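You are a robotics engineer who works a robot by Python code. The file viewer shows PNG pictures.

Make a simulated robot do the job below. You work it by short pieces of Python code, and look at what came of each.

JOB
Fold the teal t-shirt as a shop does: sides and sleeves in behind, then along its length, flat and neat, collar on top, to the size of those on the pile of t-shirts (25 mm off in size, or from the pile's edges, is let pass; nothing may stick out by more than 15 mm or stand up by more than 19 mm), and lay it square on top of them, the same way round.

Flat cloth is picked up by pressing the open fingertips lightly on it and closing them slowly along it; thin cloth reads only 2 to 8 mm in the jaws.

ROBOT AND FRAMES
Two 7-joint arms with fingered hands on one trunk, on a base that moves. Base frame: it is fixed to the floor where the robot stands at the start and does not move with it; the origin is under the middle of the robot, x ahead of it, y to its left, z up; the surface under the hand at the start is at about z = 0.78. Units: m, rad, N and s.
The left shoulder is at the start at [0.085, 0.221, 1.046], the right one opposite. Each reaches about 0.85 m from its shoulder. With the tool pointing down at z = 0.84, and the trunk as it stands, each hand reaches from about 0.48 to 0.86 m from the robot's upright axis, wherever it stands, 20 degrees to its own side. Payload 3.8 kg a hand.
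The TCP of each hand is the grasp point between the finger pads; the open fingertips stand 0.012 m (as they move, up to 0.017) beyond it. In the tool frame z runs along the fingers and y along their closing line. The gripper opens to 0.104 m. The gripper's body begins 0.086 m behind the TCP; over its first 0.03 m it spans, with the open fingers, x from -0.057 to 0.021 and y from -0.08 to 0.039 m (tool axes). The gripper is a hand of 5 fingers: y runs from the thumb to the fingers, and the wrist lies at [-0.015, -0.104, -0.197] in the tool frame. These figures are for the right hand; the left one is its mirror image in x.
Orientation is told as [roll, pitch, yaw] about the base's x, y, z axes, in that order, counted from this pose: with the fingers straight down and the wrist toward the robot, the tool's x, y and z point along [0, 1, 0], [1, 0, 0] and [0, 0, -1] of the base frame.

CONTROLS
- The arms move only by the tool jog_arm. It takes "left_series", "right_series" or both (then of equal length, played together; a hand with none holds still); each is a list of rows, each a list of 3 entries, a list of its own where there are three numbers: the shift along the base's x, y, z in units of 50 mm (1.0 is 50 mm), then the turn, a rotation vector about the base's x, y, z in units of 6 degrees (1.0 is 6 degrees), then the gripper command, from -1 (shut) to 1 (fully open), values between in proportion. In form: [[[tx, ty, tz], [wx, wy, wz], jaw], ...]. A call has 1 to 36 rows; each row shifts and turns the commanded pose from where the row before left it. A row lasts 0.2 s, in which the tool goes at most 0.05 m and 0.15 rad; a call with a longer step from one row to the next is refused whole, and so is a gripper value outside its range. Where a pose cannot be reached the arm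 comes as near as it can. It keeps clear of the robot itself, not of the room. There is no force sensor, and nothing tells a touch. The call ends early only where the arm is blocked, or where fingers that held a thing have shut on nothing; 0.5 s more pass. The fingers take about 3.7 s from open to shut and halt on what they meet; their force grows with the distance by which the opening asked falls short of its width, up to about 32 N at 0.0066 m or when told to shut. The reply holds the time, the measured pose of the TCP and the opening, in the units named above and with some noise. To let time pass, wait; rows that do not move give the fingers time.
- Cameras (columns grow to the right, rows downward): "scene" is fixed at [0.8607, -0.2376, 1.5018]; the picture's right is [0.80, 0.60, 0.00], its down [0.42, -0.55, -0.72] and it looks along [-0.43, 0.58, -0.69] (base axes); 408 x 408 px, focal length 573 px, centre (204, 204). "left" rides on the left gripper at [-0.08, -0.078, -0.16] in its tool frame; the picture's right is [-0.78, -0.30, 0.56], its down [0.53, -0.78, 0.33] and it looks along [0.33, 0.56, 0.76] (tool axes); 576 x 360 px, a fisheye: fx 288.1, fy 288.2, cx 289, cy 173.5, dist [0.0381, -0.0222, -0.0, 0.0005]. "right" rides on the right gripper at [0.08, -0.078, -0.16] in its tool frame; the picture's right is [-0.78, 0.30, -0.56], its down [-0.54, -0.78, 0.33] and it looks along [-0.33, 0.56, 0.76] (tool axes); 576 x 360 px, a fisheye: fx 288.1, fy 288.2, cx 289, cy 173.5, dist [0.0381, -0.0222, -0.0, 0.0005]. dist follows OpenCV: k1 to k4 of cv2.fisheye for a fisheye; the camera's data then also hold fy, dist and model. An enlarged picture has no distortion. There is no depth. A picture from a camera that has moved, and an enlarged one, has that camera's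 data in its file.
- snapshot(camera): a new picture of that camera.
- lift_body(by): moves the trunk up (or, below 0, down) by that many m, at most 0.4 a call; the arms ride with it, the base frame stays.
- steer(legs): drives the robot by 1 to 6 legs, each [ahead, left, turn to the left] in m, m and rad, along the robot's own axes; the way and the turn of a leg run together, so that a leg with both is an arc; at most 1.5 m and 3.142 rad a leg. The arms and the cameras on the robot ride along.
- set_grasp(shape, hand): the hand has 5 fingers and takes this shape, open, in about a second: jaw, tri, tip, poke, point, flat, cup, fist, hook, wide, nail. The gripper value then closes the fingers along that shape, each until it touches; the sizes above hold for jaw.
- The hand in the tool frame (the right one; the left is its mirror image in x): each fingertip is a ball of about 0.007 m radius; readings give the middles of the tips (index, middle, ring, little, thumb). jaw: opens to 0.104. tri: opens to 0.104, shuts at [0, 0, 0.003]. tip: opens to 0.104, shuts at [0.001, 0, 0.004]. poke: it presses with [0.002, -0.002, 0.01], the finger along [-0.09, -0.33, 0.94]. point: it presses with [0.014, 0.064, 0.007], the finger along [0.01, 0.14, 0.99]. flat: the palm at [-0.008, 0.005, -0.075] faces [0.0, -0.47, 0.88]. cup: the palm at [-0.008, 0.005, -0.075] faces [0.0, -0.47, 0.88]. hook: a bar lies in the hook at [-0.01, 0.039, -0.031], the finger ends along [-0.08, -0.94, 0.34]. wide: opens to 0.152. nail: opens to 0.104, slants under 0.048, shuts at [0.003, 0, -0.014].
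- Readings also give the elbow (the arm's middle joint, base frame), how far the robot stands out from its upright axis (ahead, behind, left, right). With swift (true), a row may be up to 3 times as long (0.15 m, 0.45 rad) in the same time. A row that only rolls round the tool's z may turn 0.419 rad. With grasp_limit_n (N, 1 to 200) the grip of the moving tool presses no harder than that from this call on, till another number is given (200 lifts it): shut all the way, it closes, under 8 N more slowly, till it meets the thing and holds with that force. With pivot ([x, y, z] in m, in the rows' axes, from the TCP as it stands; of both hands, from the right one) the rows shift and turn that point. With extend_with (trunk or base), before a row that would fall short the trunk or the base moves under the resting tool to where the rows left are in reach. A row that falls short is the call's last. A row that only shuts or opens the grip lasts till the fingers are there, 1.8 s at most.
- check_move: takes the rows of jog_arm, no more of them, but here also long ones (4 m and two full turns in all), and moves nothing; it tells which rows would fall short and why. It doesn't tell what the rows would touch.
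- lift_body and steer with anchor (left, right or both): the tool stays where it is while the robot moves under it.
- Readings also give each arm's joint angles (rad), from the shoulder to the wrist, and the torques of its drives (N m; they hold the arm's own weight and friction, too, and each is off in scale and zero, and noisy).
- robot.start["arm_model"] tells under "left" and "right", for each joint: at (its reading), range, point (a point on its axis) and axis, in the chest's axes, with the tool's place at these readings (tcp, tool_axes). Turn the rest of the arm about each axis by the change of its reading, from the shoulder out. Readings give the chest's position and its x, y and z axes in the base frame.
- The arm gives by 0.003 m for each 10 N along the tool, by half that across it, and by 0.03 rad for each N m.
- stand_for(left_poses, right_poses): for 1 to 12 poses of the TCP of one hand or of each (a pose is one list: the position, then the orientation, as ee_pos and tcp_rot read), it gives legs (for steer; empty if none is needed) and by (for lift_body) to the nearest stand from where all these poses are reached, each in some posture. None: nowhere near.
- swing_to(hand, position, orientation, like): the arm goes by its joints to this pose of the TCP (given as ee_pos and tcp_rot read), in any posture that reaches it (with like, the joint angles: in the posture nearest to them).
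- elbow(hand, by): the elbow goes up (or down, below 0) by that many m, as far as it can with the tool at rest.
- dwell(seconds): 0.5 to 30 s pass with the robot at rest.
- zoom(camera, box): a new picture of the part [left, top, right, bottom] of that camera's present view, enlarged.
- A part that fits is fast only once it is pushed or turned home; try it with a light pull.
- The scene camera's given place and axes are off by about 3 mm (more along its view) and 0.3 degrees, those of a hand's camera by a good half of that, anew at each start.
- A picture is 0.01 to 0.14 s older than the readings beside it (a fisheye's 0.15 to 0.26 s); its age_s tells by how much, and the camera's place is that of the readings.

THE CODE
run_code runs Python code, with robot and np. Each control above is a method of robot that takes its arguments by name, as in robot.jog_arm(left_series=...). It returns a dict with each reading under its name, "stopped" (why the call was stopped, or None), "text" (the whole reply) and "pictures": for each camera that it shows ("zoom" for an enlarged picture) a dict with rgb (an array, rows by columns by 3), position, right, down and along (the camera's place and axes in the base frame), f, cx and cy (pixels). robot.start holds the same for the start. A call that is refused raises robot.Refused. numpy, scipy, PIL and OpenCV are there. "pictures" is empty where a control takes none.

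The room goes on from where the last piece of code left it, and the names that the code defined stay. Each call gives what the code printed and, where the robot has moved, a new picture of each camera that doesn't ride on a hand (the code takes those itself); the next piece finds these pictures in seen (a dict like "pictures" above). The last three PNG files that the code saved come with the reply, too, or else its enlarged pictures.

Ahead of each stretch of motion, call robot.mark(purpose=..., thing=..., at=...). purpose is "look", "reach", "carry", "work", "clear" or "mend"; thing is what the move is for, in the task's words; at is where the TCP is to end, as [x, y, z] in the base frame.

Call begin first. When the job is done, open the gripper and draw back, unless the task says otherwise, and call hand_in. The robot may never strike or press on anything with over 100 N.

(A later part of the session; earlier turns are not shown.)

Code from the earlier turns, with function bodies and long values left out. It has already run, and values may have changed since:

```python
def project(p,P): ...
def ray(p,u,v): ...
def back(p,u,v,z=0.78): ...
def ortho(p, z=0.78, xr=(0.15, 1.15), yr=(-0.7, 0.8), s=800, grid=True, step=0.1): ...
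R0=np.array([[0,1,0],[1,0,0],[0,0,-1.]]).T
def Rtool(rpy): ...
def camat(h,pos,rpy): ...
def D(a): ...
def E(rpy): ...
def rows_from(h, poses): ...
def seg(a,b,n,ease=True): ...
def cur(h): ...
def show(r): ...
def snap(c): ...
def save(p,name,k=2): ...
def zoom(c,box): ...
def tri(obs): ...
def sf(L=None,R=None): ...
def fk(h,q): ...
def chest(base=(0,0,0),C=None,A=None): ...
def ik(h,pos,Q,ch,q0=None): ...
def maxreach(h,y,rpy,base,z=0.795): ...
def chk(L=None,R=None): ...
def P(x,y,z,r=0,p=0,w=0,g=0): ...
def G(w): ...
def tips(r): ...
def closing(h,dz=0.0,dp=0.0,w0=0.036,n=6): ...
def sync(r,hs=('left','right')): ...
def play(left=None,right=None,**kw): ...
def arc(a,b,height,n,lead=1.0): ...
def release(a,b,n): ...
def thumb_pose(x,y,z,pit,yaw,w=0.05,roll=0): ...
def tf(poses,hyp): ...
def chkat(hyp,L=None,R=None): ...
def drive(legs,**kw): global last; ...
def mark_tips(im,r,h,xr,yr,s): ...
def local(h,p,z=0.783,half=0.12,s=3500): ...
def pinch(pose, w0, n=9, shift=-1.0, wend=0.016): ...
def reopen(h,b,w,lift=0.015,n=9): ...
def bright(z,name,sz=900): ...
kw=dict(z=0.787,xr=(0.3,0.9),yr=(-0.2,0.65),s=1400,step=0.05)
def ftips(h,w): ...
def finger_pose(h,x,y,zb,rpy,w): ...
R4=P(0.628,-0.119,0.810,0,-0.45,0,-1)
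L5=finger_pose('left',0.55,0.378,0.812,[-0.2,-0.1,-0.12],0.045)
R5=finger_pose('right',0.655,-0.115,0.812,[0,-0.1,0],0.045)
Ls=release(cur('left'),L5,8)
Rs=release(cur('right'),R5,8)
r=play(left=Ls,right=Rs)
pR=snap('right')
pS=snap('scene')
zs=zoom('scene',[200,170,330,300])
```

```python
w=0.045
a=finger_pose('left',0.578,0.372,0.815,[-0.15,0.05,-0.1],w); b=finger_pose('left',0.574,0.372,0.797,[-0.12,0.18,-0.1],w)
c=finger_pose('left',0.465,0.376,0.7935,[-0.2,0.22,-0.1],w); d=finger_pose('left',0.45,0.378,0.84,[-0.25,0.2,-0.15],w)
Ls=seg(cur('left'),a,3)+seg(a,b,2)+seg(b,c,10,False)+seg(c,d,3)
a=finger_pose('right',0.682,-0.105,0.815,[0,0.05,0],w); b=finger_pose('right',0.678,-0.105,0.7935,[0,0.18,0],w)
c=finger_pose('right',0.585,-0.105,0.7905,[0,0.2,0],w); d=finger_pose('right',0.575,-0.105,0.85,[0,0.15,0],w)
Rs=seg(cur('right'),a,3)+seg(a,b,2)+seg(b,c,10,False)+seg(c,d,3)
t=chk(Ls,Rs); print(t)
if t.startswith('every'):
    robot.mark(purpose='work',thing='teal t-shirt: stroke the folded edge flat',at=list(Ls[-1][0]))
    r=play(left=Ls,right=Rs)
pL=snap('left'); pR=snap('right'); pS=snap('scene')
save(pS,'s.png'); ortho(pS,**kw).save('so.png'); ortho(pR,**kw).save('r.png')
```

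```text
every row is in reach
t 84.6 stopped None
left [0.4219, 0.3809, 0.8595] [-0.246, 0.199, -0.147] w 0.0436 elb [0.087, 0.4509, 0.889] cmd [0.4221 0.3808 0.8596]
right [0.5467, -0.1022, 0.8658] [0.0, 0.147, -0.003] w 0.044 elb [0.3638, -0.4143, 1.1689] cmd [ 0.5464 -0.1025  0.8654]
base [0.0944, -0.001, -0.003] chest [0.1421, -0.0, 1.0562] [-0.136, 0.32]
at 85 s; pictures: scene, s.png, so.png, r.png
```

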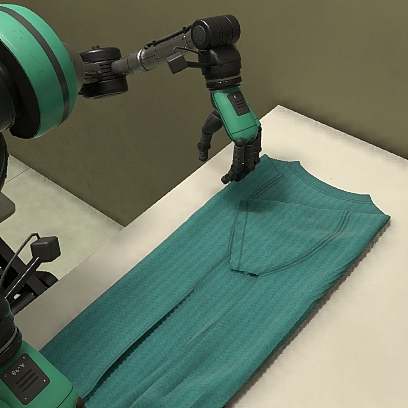

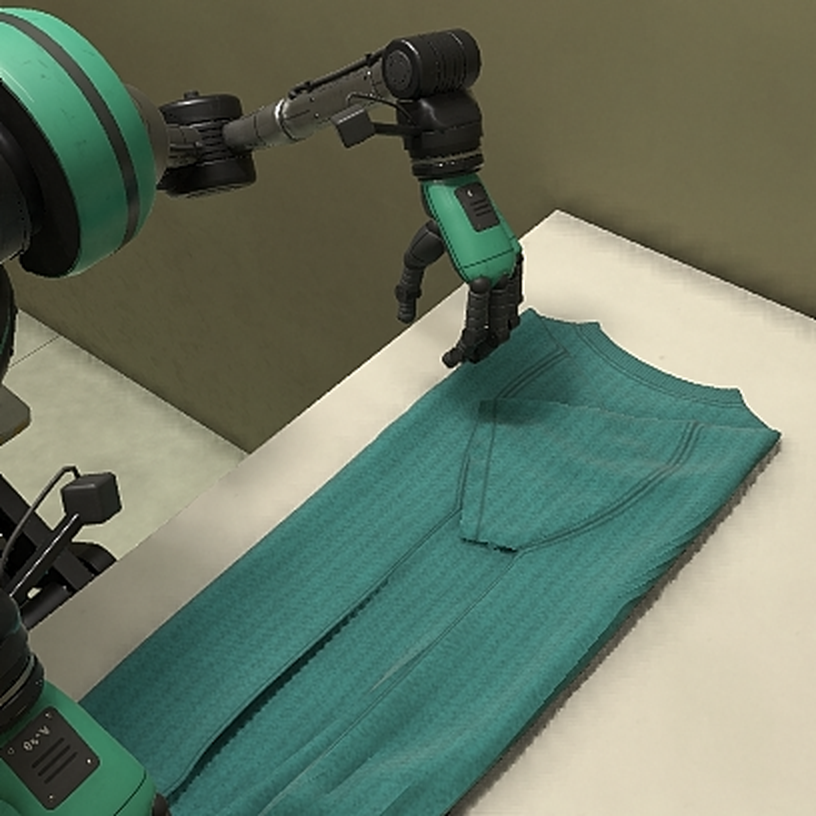

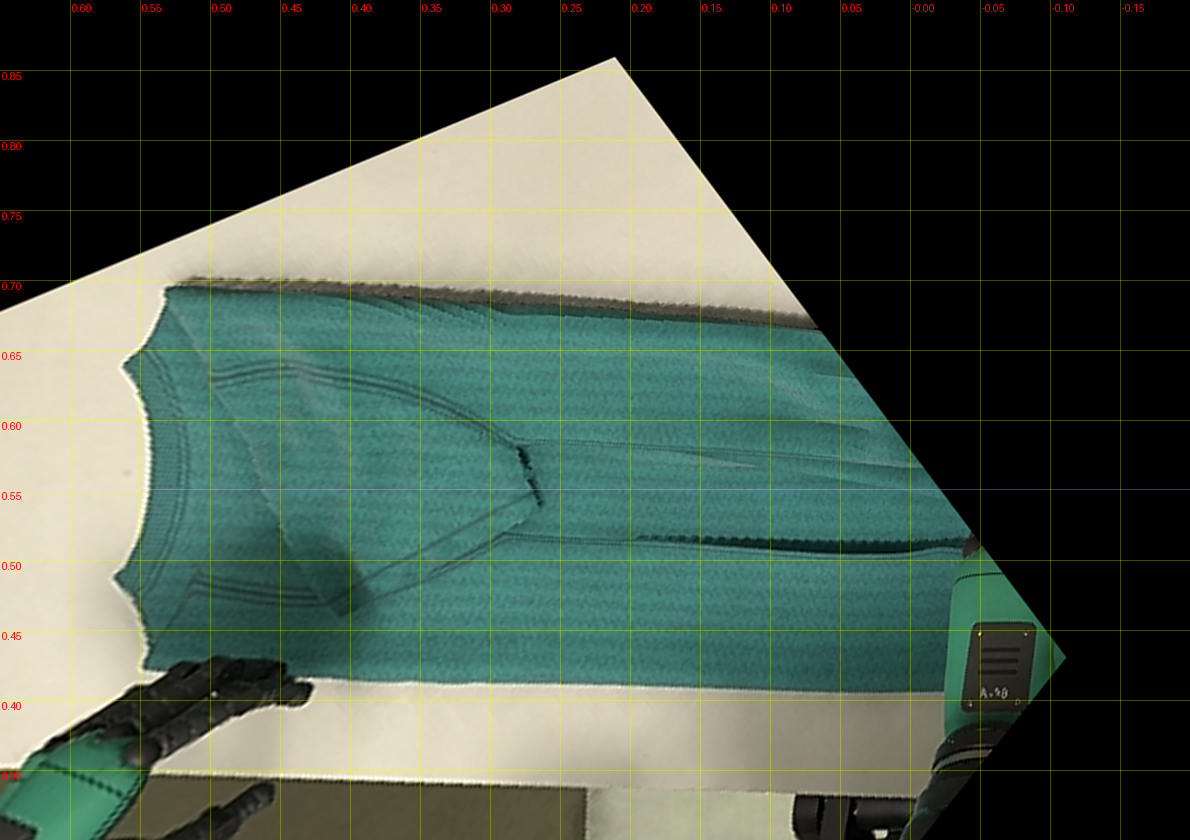

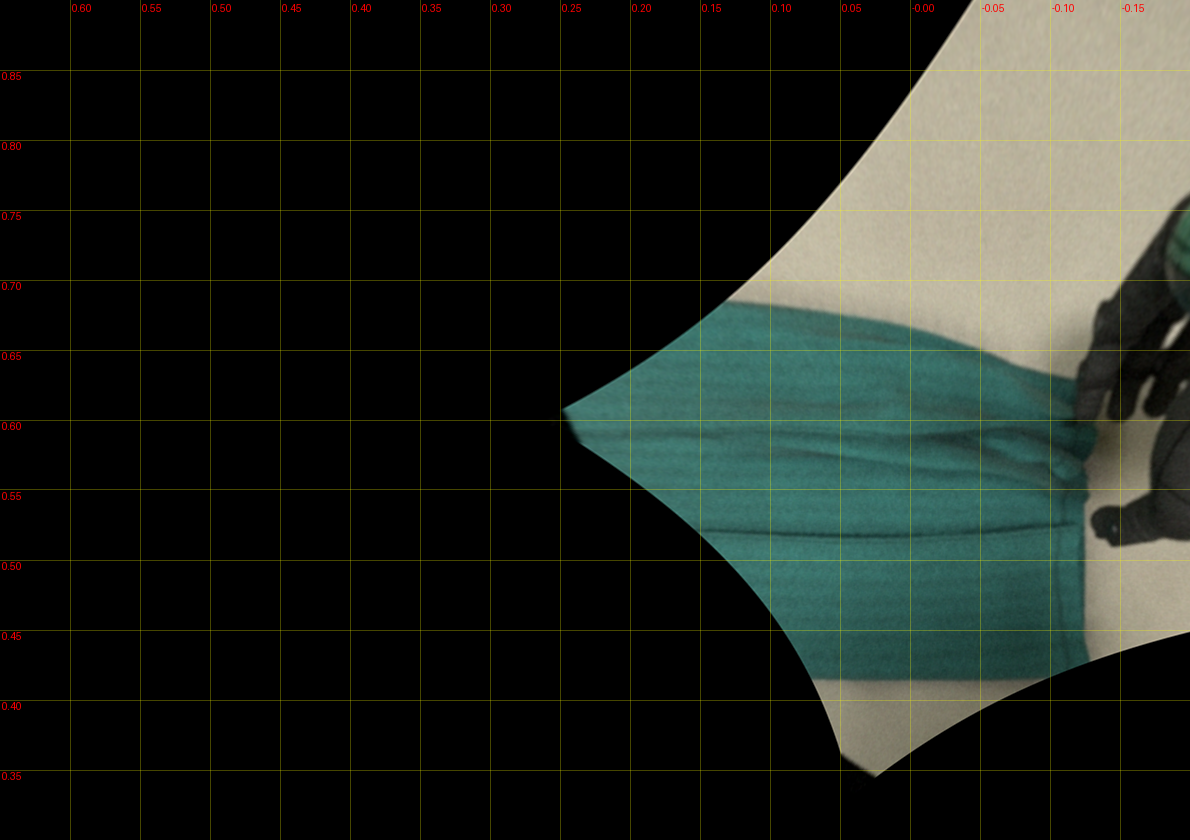

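```python
zr=zoom('right',[110,90,330,310]); bright(zr,'r2.png',1100)
zr2=zoom('right',[200,150,310,260]); bright(zr2,'r3.png',1100)
ortho(zr,z=0.79,xr=(0.45,0.72),yr=(-0.17,0.1),s=3800,step=0.02).save('r.png')
```

```text
at 85 s; pictures: r2.png, r3.png, r.png
```

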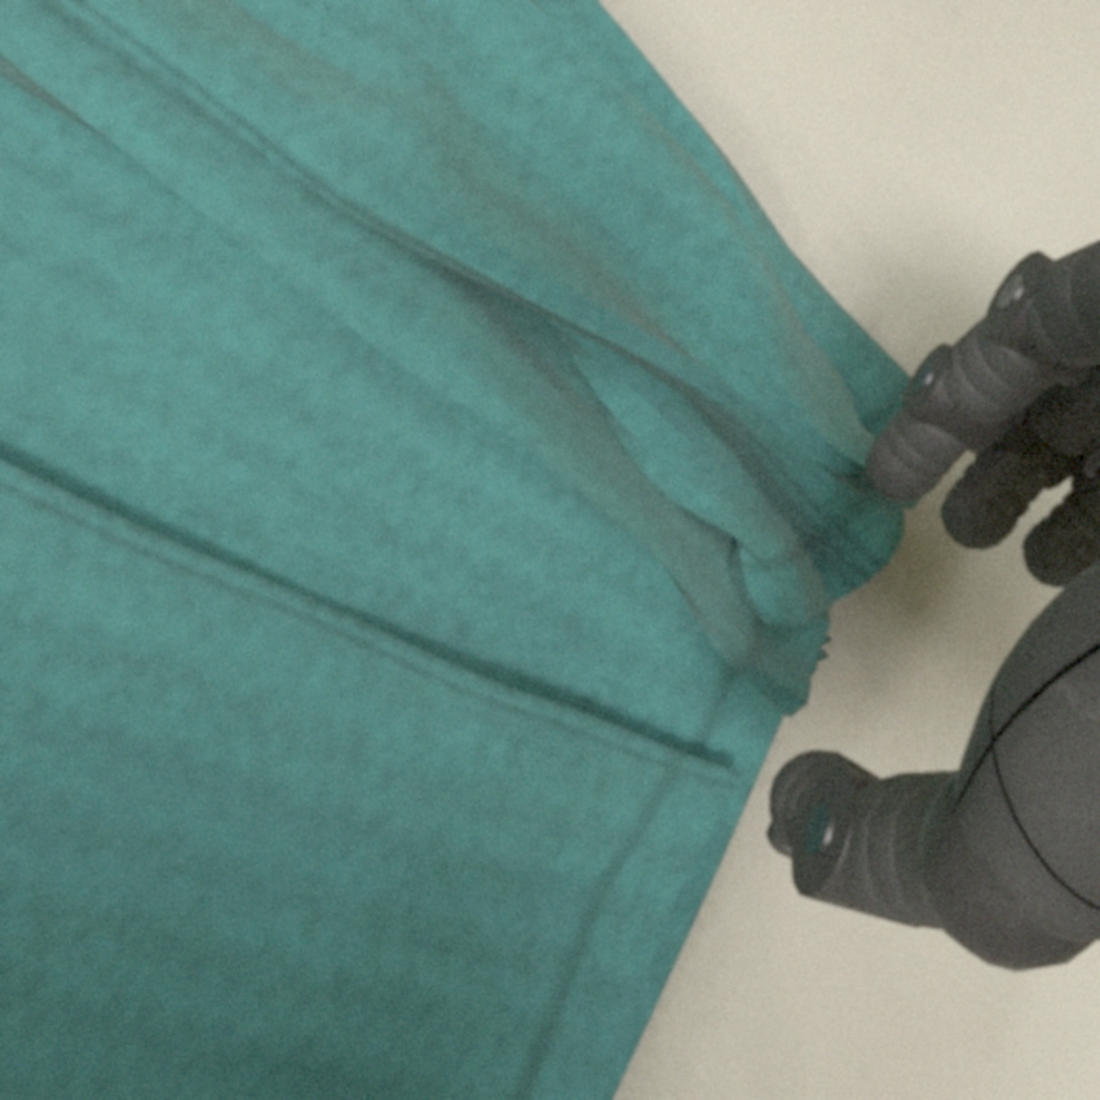

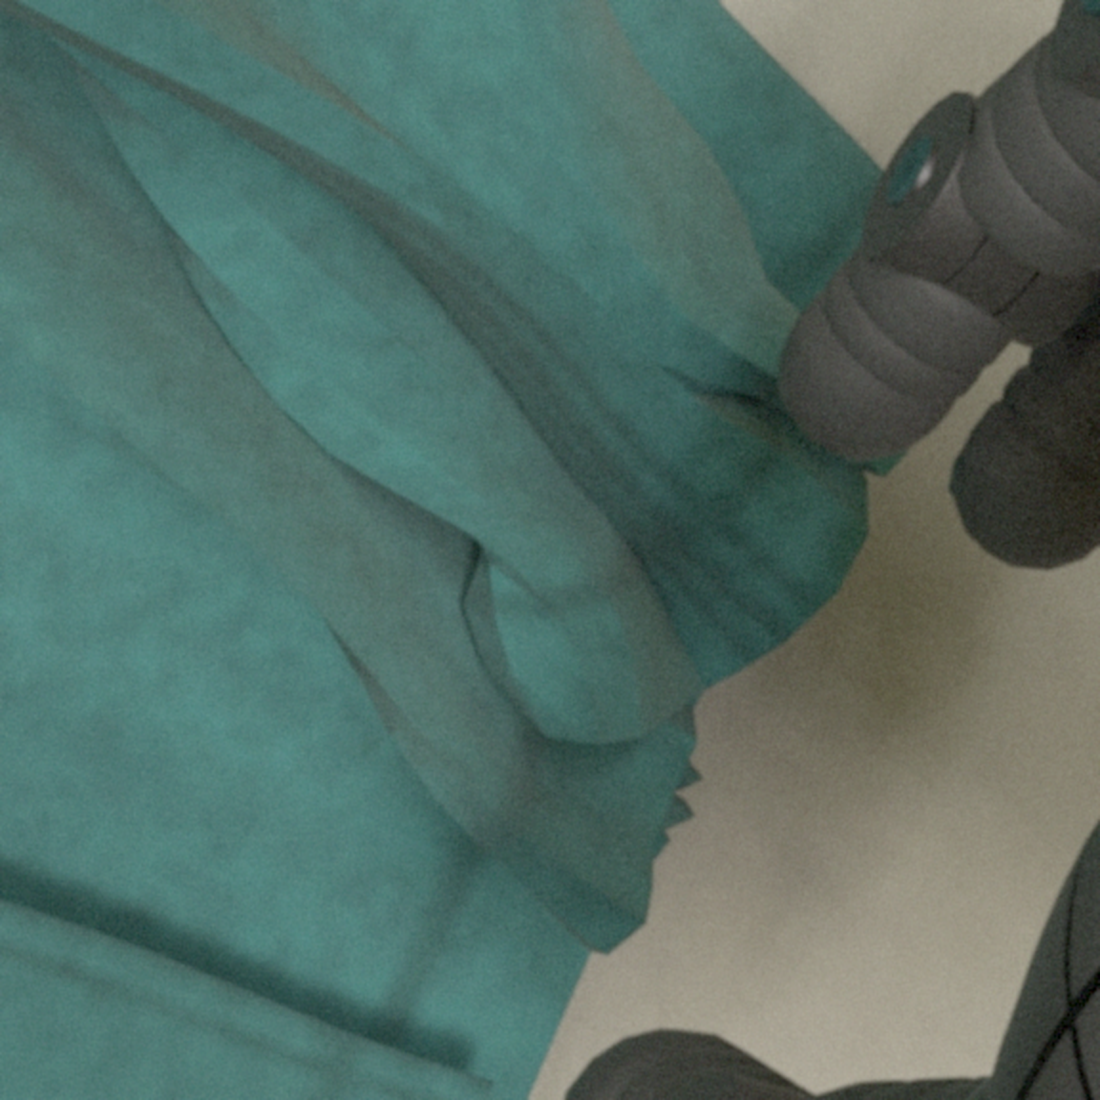

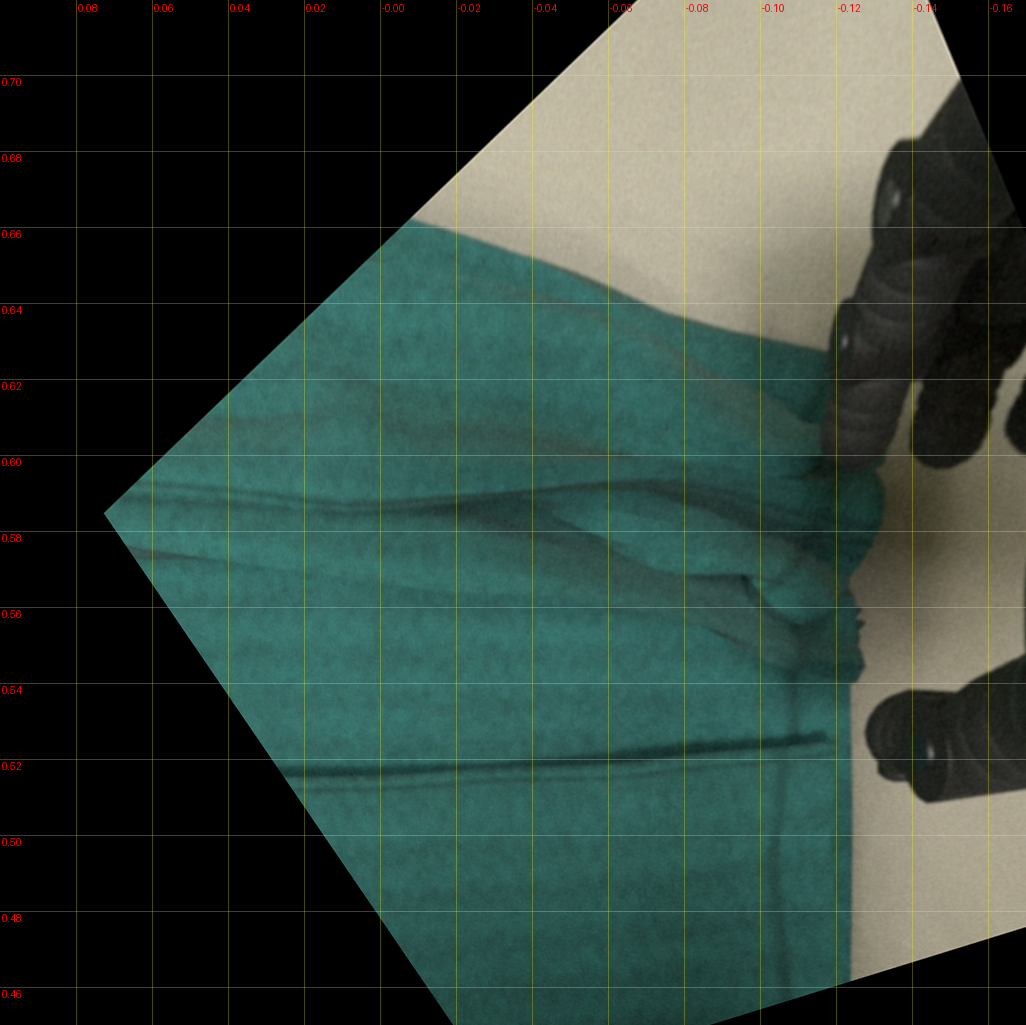

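```python
w=0.045
a=finger_pose('right',0.613,-0.100,0.83,[0,0.2,0],w); b=finger_pose('right',0.613,-0.100,0.789,[0,0.2,0],w)
c=finger_pose('right',0.690,-0.103,0.788,[0,0.2,0],w); d=finger_pose('right',0.690,-0.103,0.825,[0,0.12,0],w)
Rs=seg(cur('right'),a,2)+seg(a,b,3)+seg(b,c,8)+seg(c,d,3)
t=chk(None,Rs); print(t)
if t.startswith('every'):
    robot.mark(purpose='mend',thing='teal t-shirt: bunched far hem corner',at=list(c[0]))
    r=play(right=Rs)
zr_old=zr
pR=snap('right'); pS=snap('scene')
zr=zoom('right',[110,110,330,330]); bright(zr,'r2.png',1100)
ortho(pR,z=0.79,xr=(0.45,0.75),yr=(-0.2,0.15),s=3000,step=0.02).save('r.png');ortho(pS,**kw).save('so.png')
```

```text
every row is in reach
t 88.2 stopped None
left [0.4217, 0.3808, 0.8594] [-0.246, 0.199, -0.147] w 0.0436 elb [0.087, 0.4509, 0.889] cmd [0.4221 0.3808 0.8596]
right [0.6618, -0.1005, 0.8395] [0.001, 0.117, -0.002] w 0.044 elb [0.406, -0.3758, 1.1511] cmd [ 0.6612 -0.1005  0.8395]
base [0.0944, -0.001, -0.003] chest [0.1422, -0.0, 1.0559] [-0.136, 0.32]
at 88 s; pictures: scene, r2.png, r.png, so.png
```

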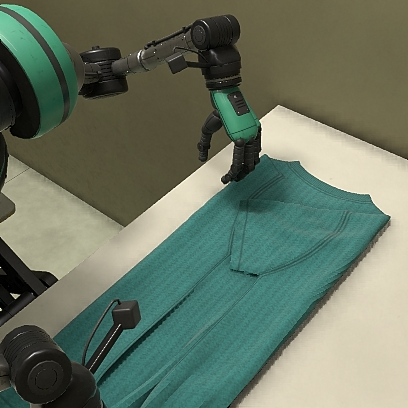

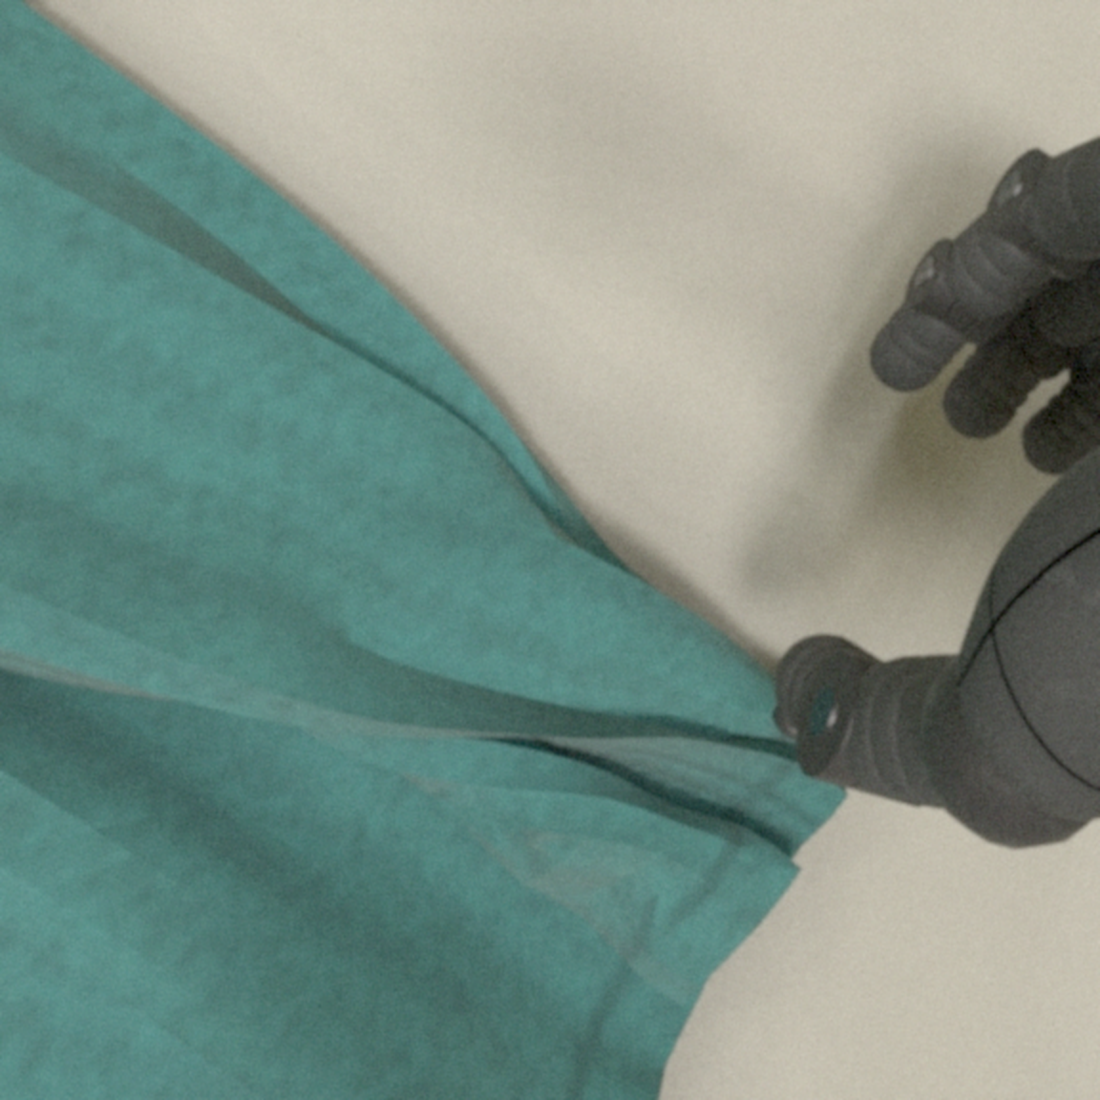

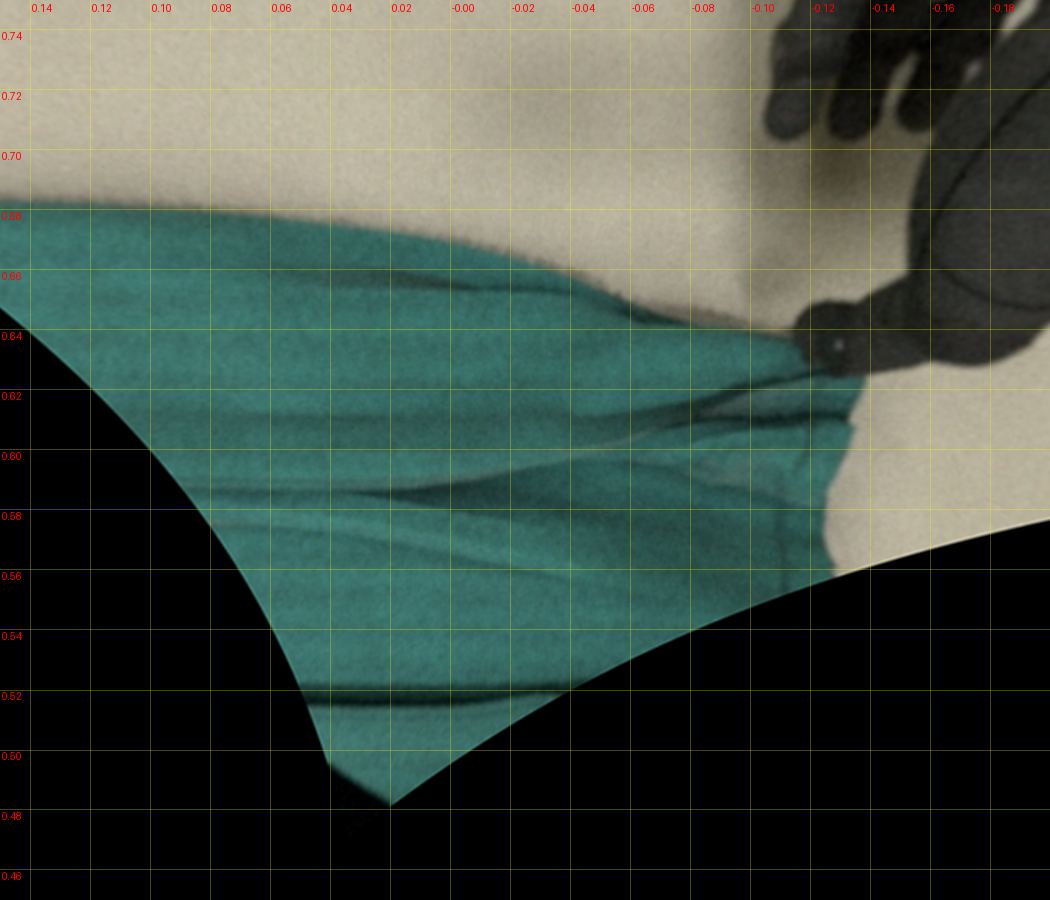

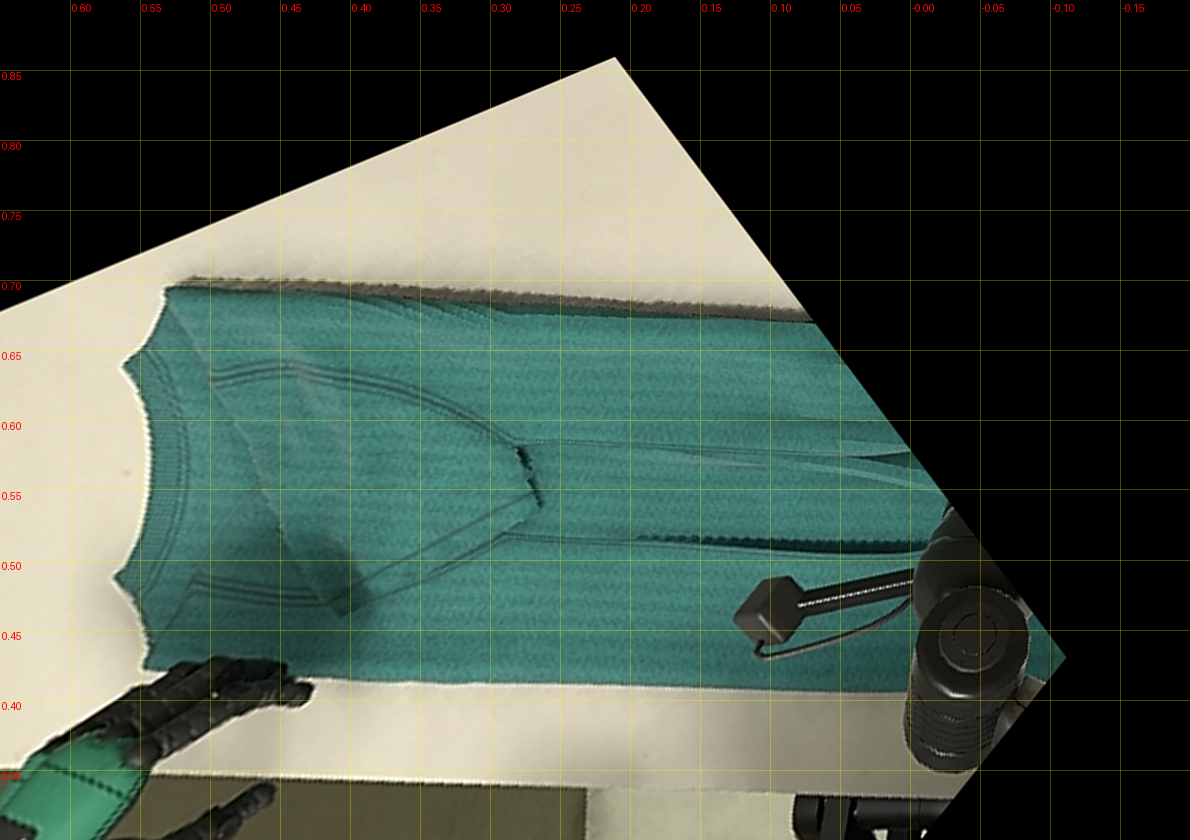

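```python
zA=zoom('right',[215,215,305,305]); bright(zA,'a.png',900)
robot.mark(purpose='mend',thing='teal t-shirt: side seam at the far hem corner',at=[0.62,-0.113,0.805])
r=play(right=seg(cur('right'),P(0.612,-0.112,0.84,0,-0.05,0,G(0.04)),3))
zB=zoom('right',[215,150,325,260]); bright(zB,'b.png',900)
pR=snap('right'); save(pR,'r.png')
```

```text
t 89.2 stopped None
left [0.4215, 0.3807, 0.8596] [-0.246, 0.199, -0.147] w 0.0436 elb [0.087, 0.4509, 0.889] cmd [0.4221 0.3808 0.8596]
right [0.6121, -0.1114, 0.8409] [0.007, -0.054, -0.002] w 0.0394 elb [0.3782, -0.4099, 1.1519] cmd [ 0.612 -0.112  0.84 ]
base [0.0944, -0.001, -0.001] chest [0.142, -0.0001, 1.056] [-0.136, 0.32]
at 89 s; pictures: scene, a.png, b.png, r.png
```

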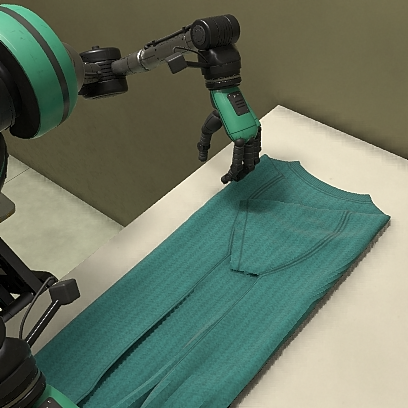

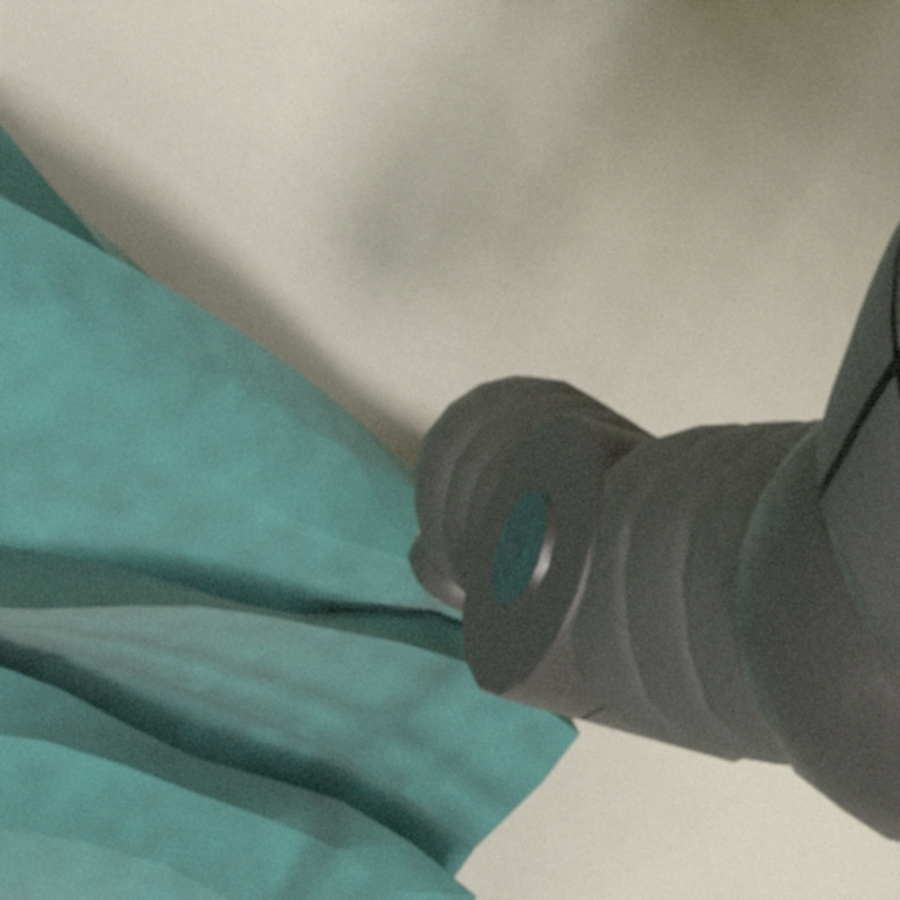

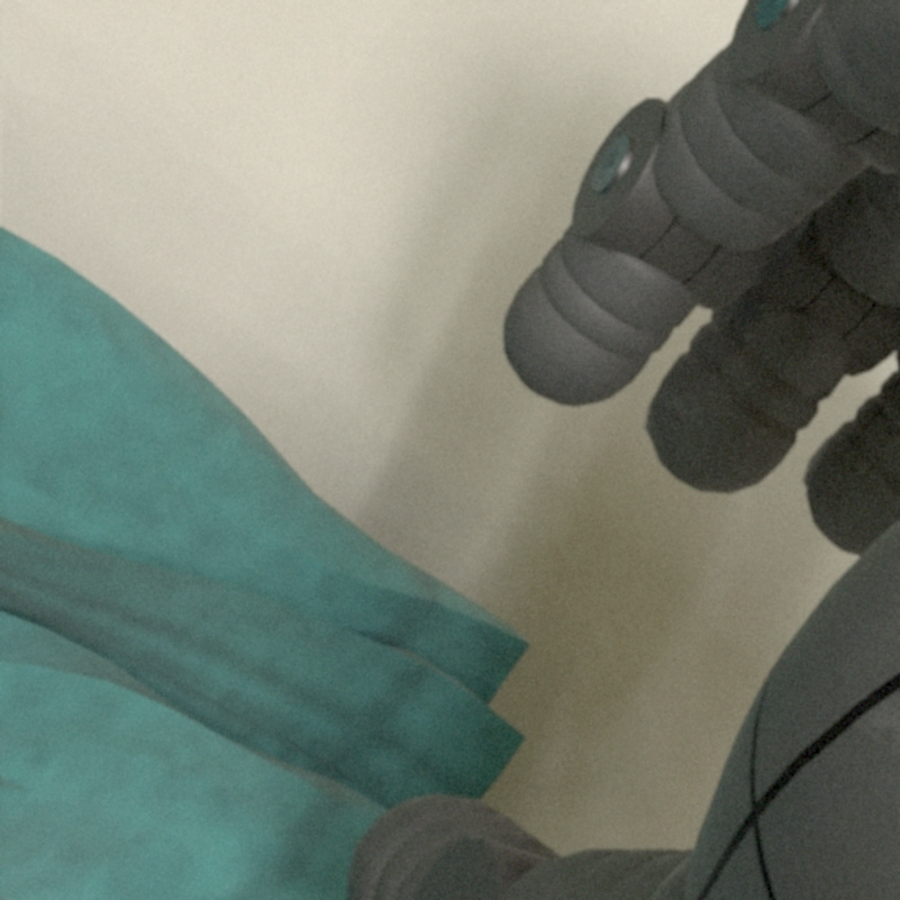

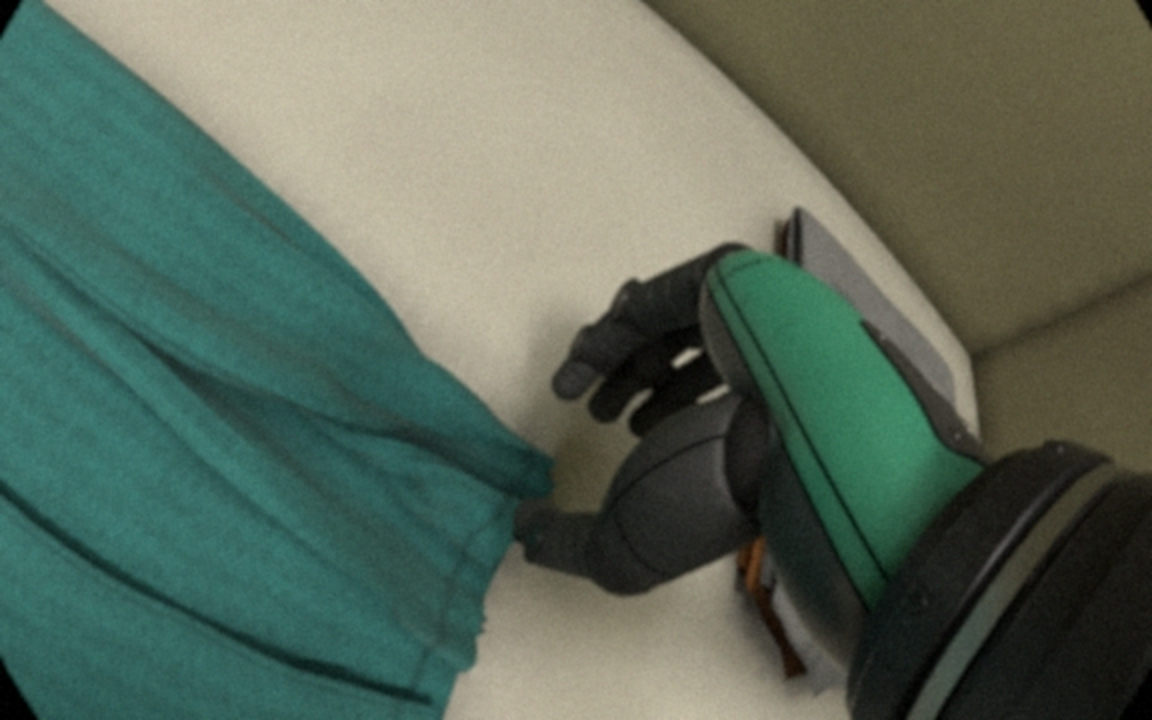

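```python
k=576/900
print('seam ridge tip',tri([(zA,578*k,733*k),(zB,523*k,738*k)]))
print('stitch cross',tri([(zA,420*k,715*k),(zB,385*k,722*k)]))
for z in [0.795,0.805,0.815]: print(z,back(zB,529*k,645*k,z),back(zB,523*k,738*k,z))
zC=zoom('right',[190,200,300,350]); bright(zC,'b.png',1100)
local('right',pR,z=0.805,half=0.1,s=4500).save('r.png')
```

```text
seam ridge tip (array([ 0.6234, -0.1382,  0.7918]), [0.0002, 0.0002])
stitch cross (array([ 0.6195, -0.1247,  0.7872]), [0.0007, 0.0007])
0.795 [ 0.63160838 -0.13356532  0.795     ] [ 0.62179293 -0.13628465  0.795     ]
0.805 [ 0.62636142 -0.12860155  0.805     ] [ 0.61702996 -0.13118679  0.805     ]
0.815 [ 0.62111446 -0.12363778  0.815     ] [ 0.612267   -0.12608893  0.815     ]
at 89 s; pictures: b.png, r.png
```

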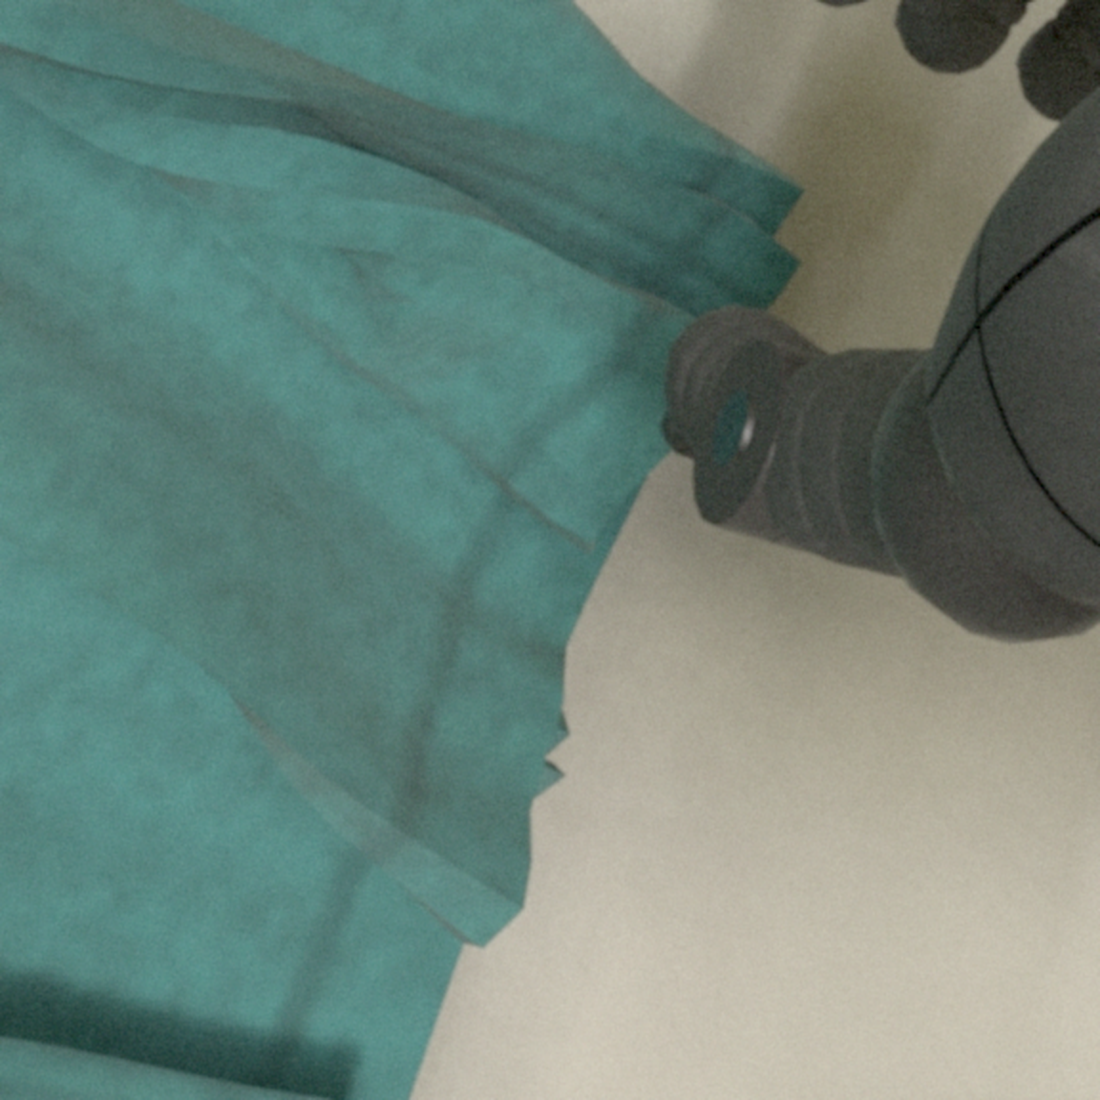

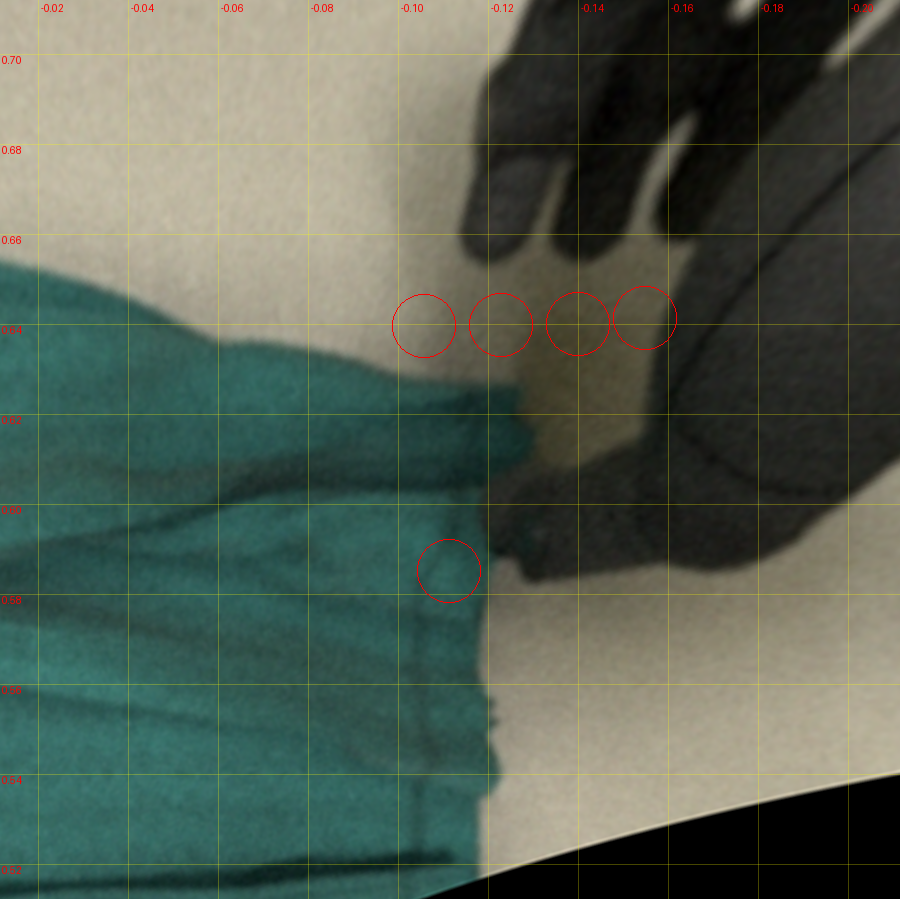

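```python
r=play(right=seg(cur('right'),P(0.617,-0.116,0.812,0,-0.05,0,G(0.018)),5)); tips(r)
pR=snap('right'); local('right',pR,z=0.79,half=0.07,s=6000).save('r.png')
zD=zoom('right',[235,160,335,260]); bright(zD,'b.png',900)
```

```text
t 90.7 stopped None
left [0.4216, 0.3808, 0.8595] [-0.246, 0.199, -0.147] w 0.0436 elb [0.087, 0.4509, 0.889] cmd [0.4221 0.3808 0.8596]
right [0.6172, -0.1162, 0.8122] [0.005, -0.051, -0.002] w 0.0224 elb [0.3862, -0.4091, 1.1389] cmd [ 0.617 -0.116  0.812]
base [0.0944, -0.001, -0.003] chest [0.1422, -0.0, 1.056] [-0.136, 0.32]
left tips [[-0.006, 0.0286, 0.0031], [0.0106, 0.0286, 0.0048], [0.0279, 0.0299, 0.0002], [0.0437, 0.0317, -0.0121], [0.0002, -0.0307, 0.0033]] tq [1.34, 8.73, 4.78, 2.74, 0.2, 0.66, -0.01]
right tips [[0.0066, 0.017, 0.0034], [-0.011, 0.0157, 0.0036], [-0.0276, 0.0151, 0.0006], [-0.0415, 0.0173, -0.0113], [0.0004, -0.0156, 0.0021]] tq [13.8, -1.68, 7.57, -0.4, -0.69, -0.07, 0.04]
at 91 s; pictures: scene, r.png, b.png
```

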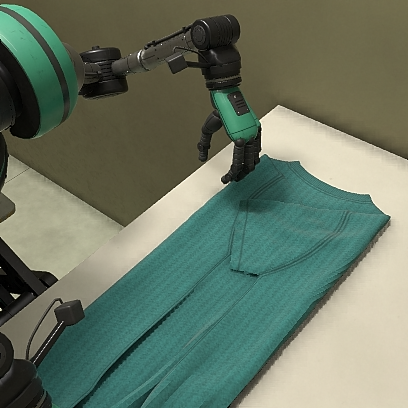

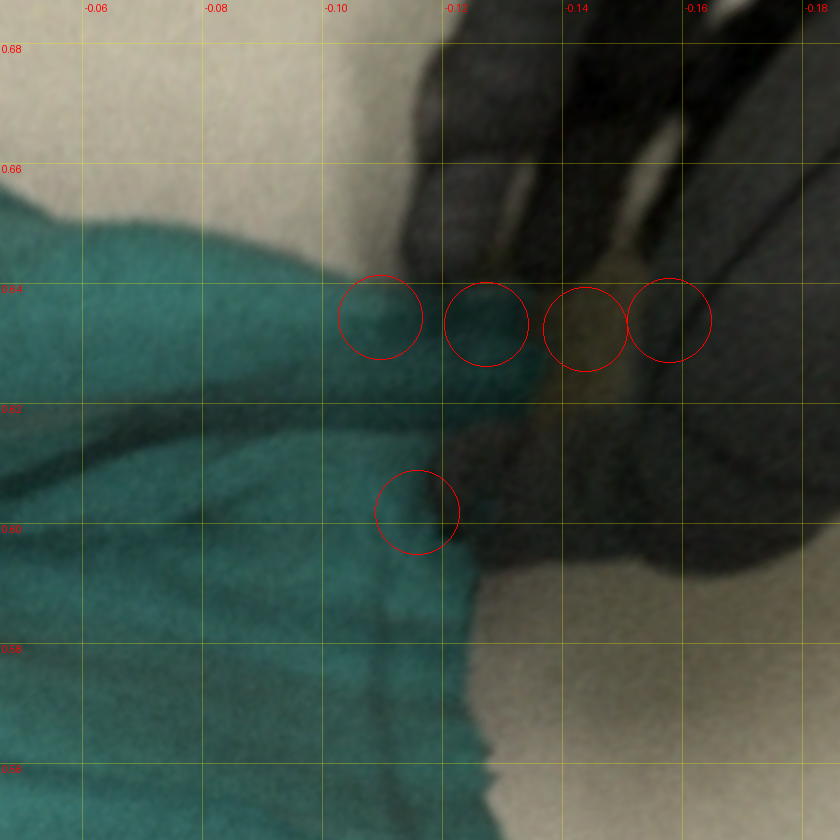

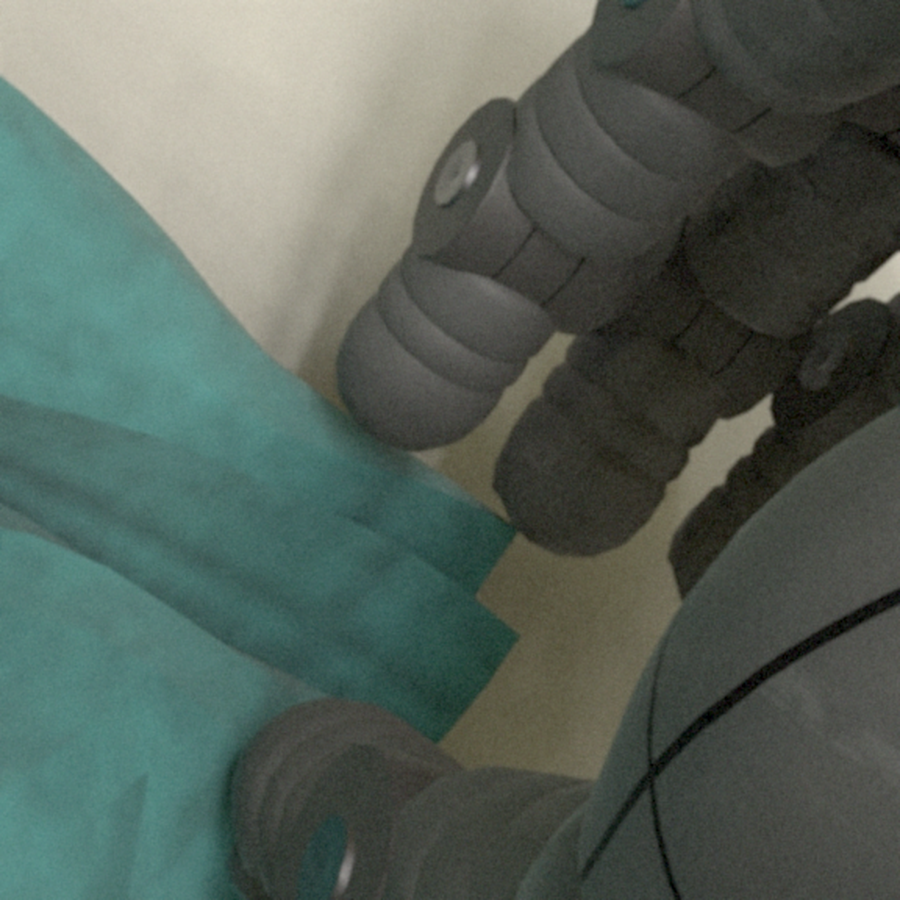

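```python
print('seam ridge tip',tri([(zA,578*k,733*k),(zB,523*k,738*k),(zD,519*k,636*k)]), tri([(zB,523*k,738*k),(zD,519*k,636*k)]))
print('2nd ridge tip',tri([(zB,529*k,645*k),(zD,516*k,530*k)]))
print('stitch',tri([(zA,420*k,715*k),(zB,385*k,722*k),(zD,352*k,612*k)]))
```

```text
seam ridge tip (array([ 0.6225, -0.1342,  0.7988]), [0.0005, 0.0023, 0.0021]) (array([ 0.6013, -0.112 ,  0.8398]), [0.0017, 0.0017])
2nd ridge tip (array([ 0.6136, -0.1145,  0.8307]), [0.0016, 0.0016])
stitch (array([ 0.6186, -0.1209,  0.7947]), [0.0011, 0.0025, 0.0023])
at 91 s; pictures: none, as the robot has not moved
```

```python
g=P(0.615,-0.115,0.7965,0,-0.06,0,G(0.018))
r=play(right=seg(cur('right'),g,3)+[(g[0],g[1],-1)],grasp_limit_n=12); tips(r)
bright(zoom('right',[235,160,335,260]),'a.png',800)
r=play(right=seg(cur('right'),P(0.635,-0.117,0.84,0,-0.06,0,-1),4)); tips(r)
bright(zoom('right',[170,130,350,310]),'b.png',1000)
```

```text
time_s: 91.5
left_ee_pos: [0.4216, 0.3807, 0.8595]
left_tcp_rot: [-0.246, 0.199, -0.147]
left_grip_width: 0.0436
left_shape: jaw
left_fingertips: [[-0.006, 0.0286, 0.0031], [0.0106, 0.0286, 0.0048], [0.0279, 0.0299, 0.0002], [0.0437, 0.0317, -0.0121], [0.0002, -0.0307, 0.0033]]
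left_joint angles: [-0.349, 0.813, 1.058, 2.346, 1.497, -1.707, 0.136]
left_joint torques: [1.17, 8.82, 5.27, 2.71, 0.18, 0.64, 0.01]
left_elbow: [0.087, 0.4509, 0.889]
right_ee_pos: [0.616, -0.115, 0.8002]
right_tcp_rot: [0.004, -0.063, -0.002]
right_grip_width: 0.0178
right_shape: jaw
right_fingertips: [[0.0065, 0.0167, 0.004], [-0.011, 0.0157, 0.0036], [-0.0281, 0.0176, 0.0012], [-0.0421, 0.0183, -0.0111], [0.0, -0.0163, 0.0026]]
right_joint angles: [2.313, 0.764, -2.241, 2.197, -2.278, 1.052, -1.452]
right_joint torques: [12.93, -2.39, 7.21, -0.57, -0.64, -0.1, 0.04]
right_elbow: [0.3901, -0.4069, 1.1329]
right joints allow a turn about the tool's z of: [5.236, -0.698]
trunk travel left (down, up): [-0.136, 0.32]
robot x, y, heading: [0.0944, -0.001, -0.003]
stands out: [0.57, 0.36, 0.51, 0.48]
chest position: [0.1422, -0.0001, 1.056]
chest axes: [[0.9643, -0.0009, -0.2647], [0.0009, 1.0, 0.0], [0.2647, -0.0003, 0.9643]]
stopped in row 3 (right hand): the held thing left the tool; the commanded pose is now the measured one
t 91.5 stopped stopped in row 3 (right hand): the held thing left the tool; the commanded pose is now the measured one
left [0.4216, 0.3807, 0.8595] [-0.246, 0.199, -0.147] w 0.0436 elb [0.087, 0.4509, 0.889] cmd [0.4221 0.3808 0.8596]
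right [0.616, -0.115, 0.8002] [0.004, -0.063, -0.002] w 0.0178 elb [0.3901, -0.4069, 1.1329] cmd [ 0.615  -0.115   0.7965]
base [0.0944, -0.001, -0.003] chest [0.1422, -0.0001, 1.056] [-0.136, 0.32]
left tips [[-0.006, 0.0286, 0.0031], [0.0106, 0.0286, 0.0048], [0.0279, 0.0299, 0.0002], [0.0437, 0.0317, -0.0121], [0.0002, -0.0307, 0.0033]] tq [1.17, 8.82, 5.27, 2.71, 0.18, 0.64, 0.01]
right tips [[0.0065, 0.0167, 0.004], [-0.011, 0.0157, 0.0036], [-0.0281, 0.0176, 0.0012], [-0.0421, 0.0183, -0.0111], [0.0, -0.0163, 0.0026]] tq [12.93, -2.39, 7.21, -0.57, -0.64, -0.1, 0.04]
t 92.8 stopped None
left [0.4216, 0.3808, 0.8595] [-0.246, 0.199, -0.147] w 0.0436 elb [0.087, 0.4509, 0.889] cmd [0.4216 0.3807 0.8595]
right [0.6349, -0.117, 0.84] [0.004, -0.063, -0.002] w 0.0 elb [0.383, -0.413, 1.135] cmd [ 0.635 -0.117  0.84 ]
base [0.0944, -0.001, -0.003] chest [0.1421, -0.0, 1.0561] [-0.136, 0.32]
left tips [[-0.006, 0.0286, 0.0031], [0.0106, 0.0286, 0.0048], [0.0279, 0.0299, 0.0002], [0.0437, 0.0317, -0.0121], [0.0002, -0.0307, 0.0033]] tq [1.5, 8.6, 5.03, 2.61, 0.18, 0.68, 0.03]
right tips [[0.0058, 0.0043, 0.0043], [-0.0105, 0.0028, 0.0037], [-0.0283, 0.0029, -0.0002], [-0.0424, 0.0049, -0.0122], [-0.0006, -0.0049, 0.0035]] tq [13.88, -1.61, 8.0, -0.6, -0.79, -0.07, 0.05]
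at 93 s; pictures: scene, a.png, b.png
```

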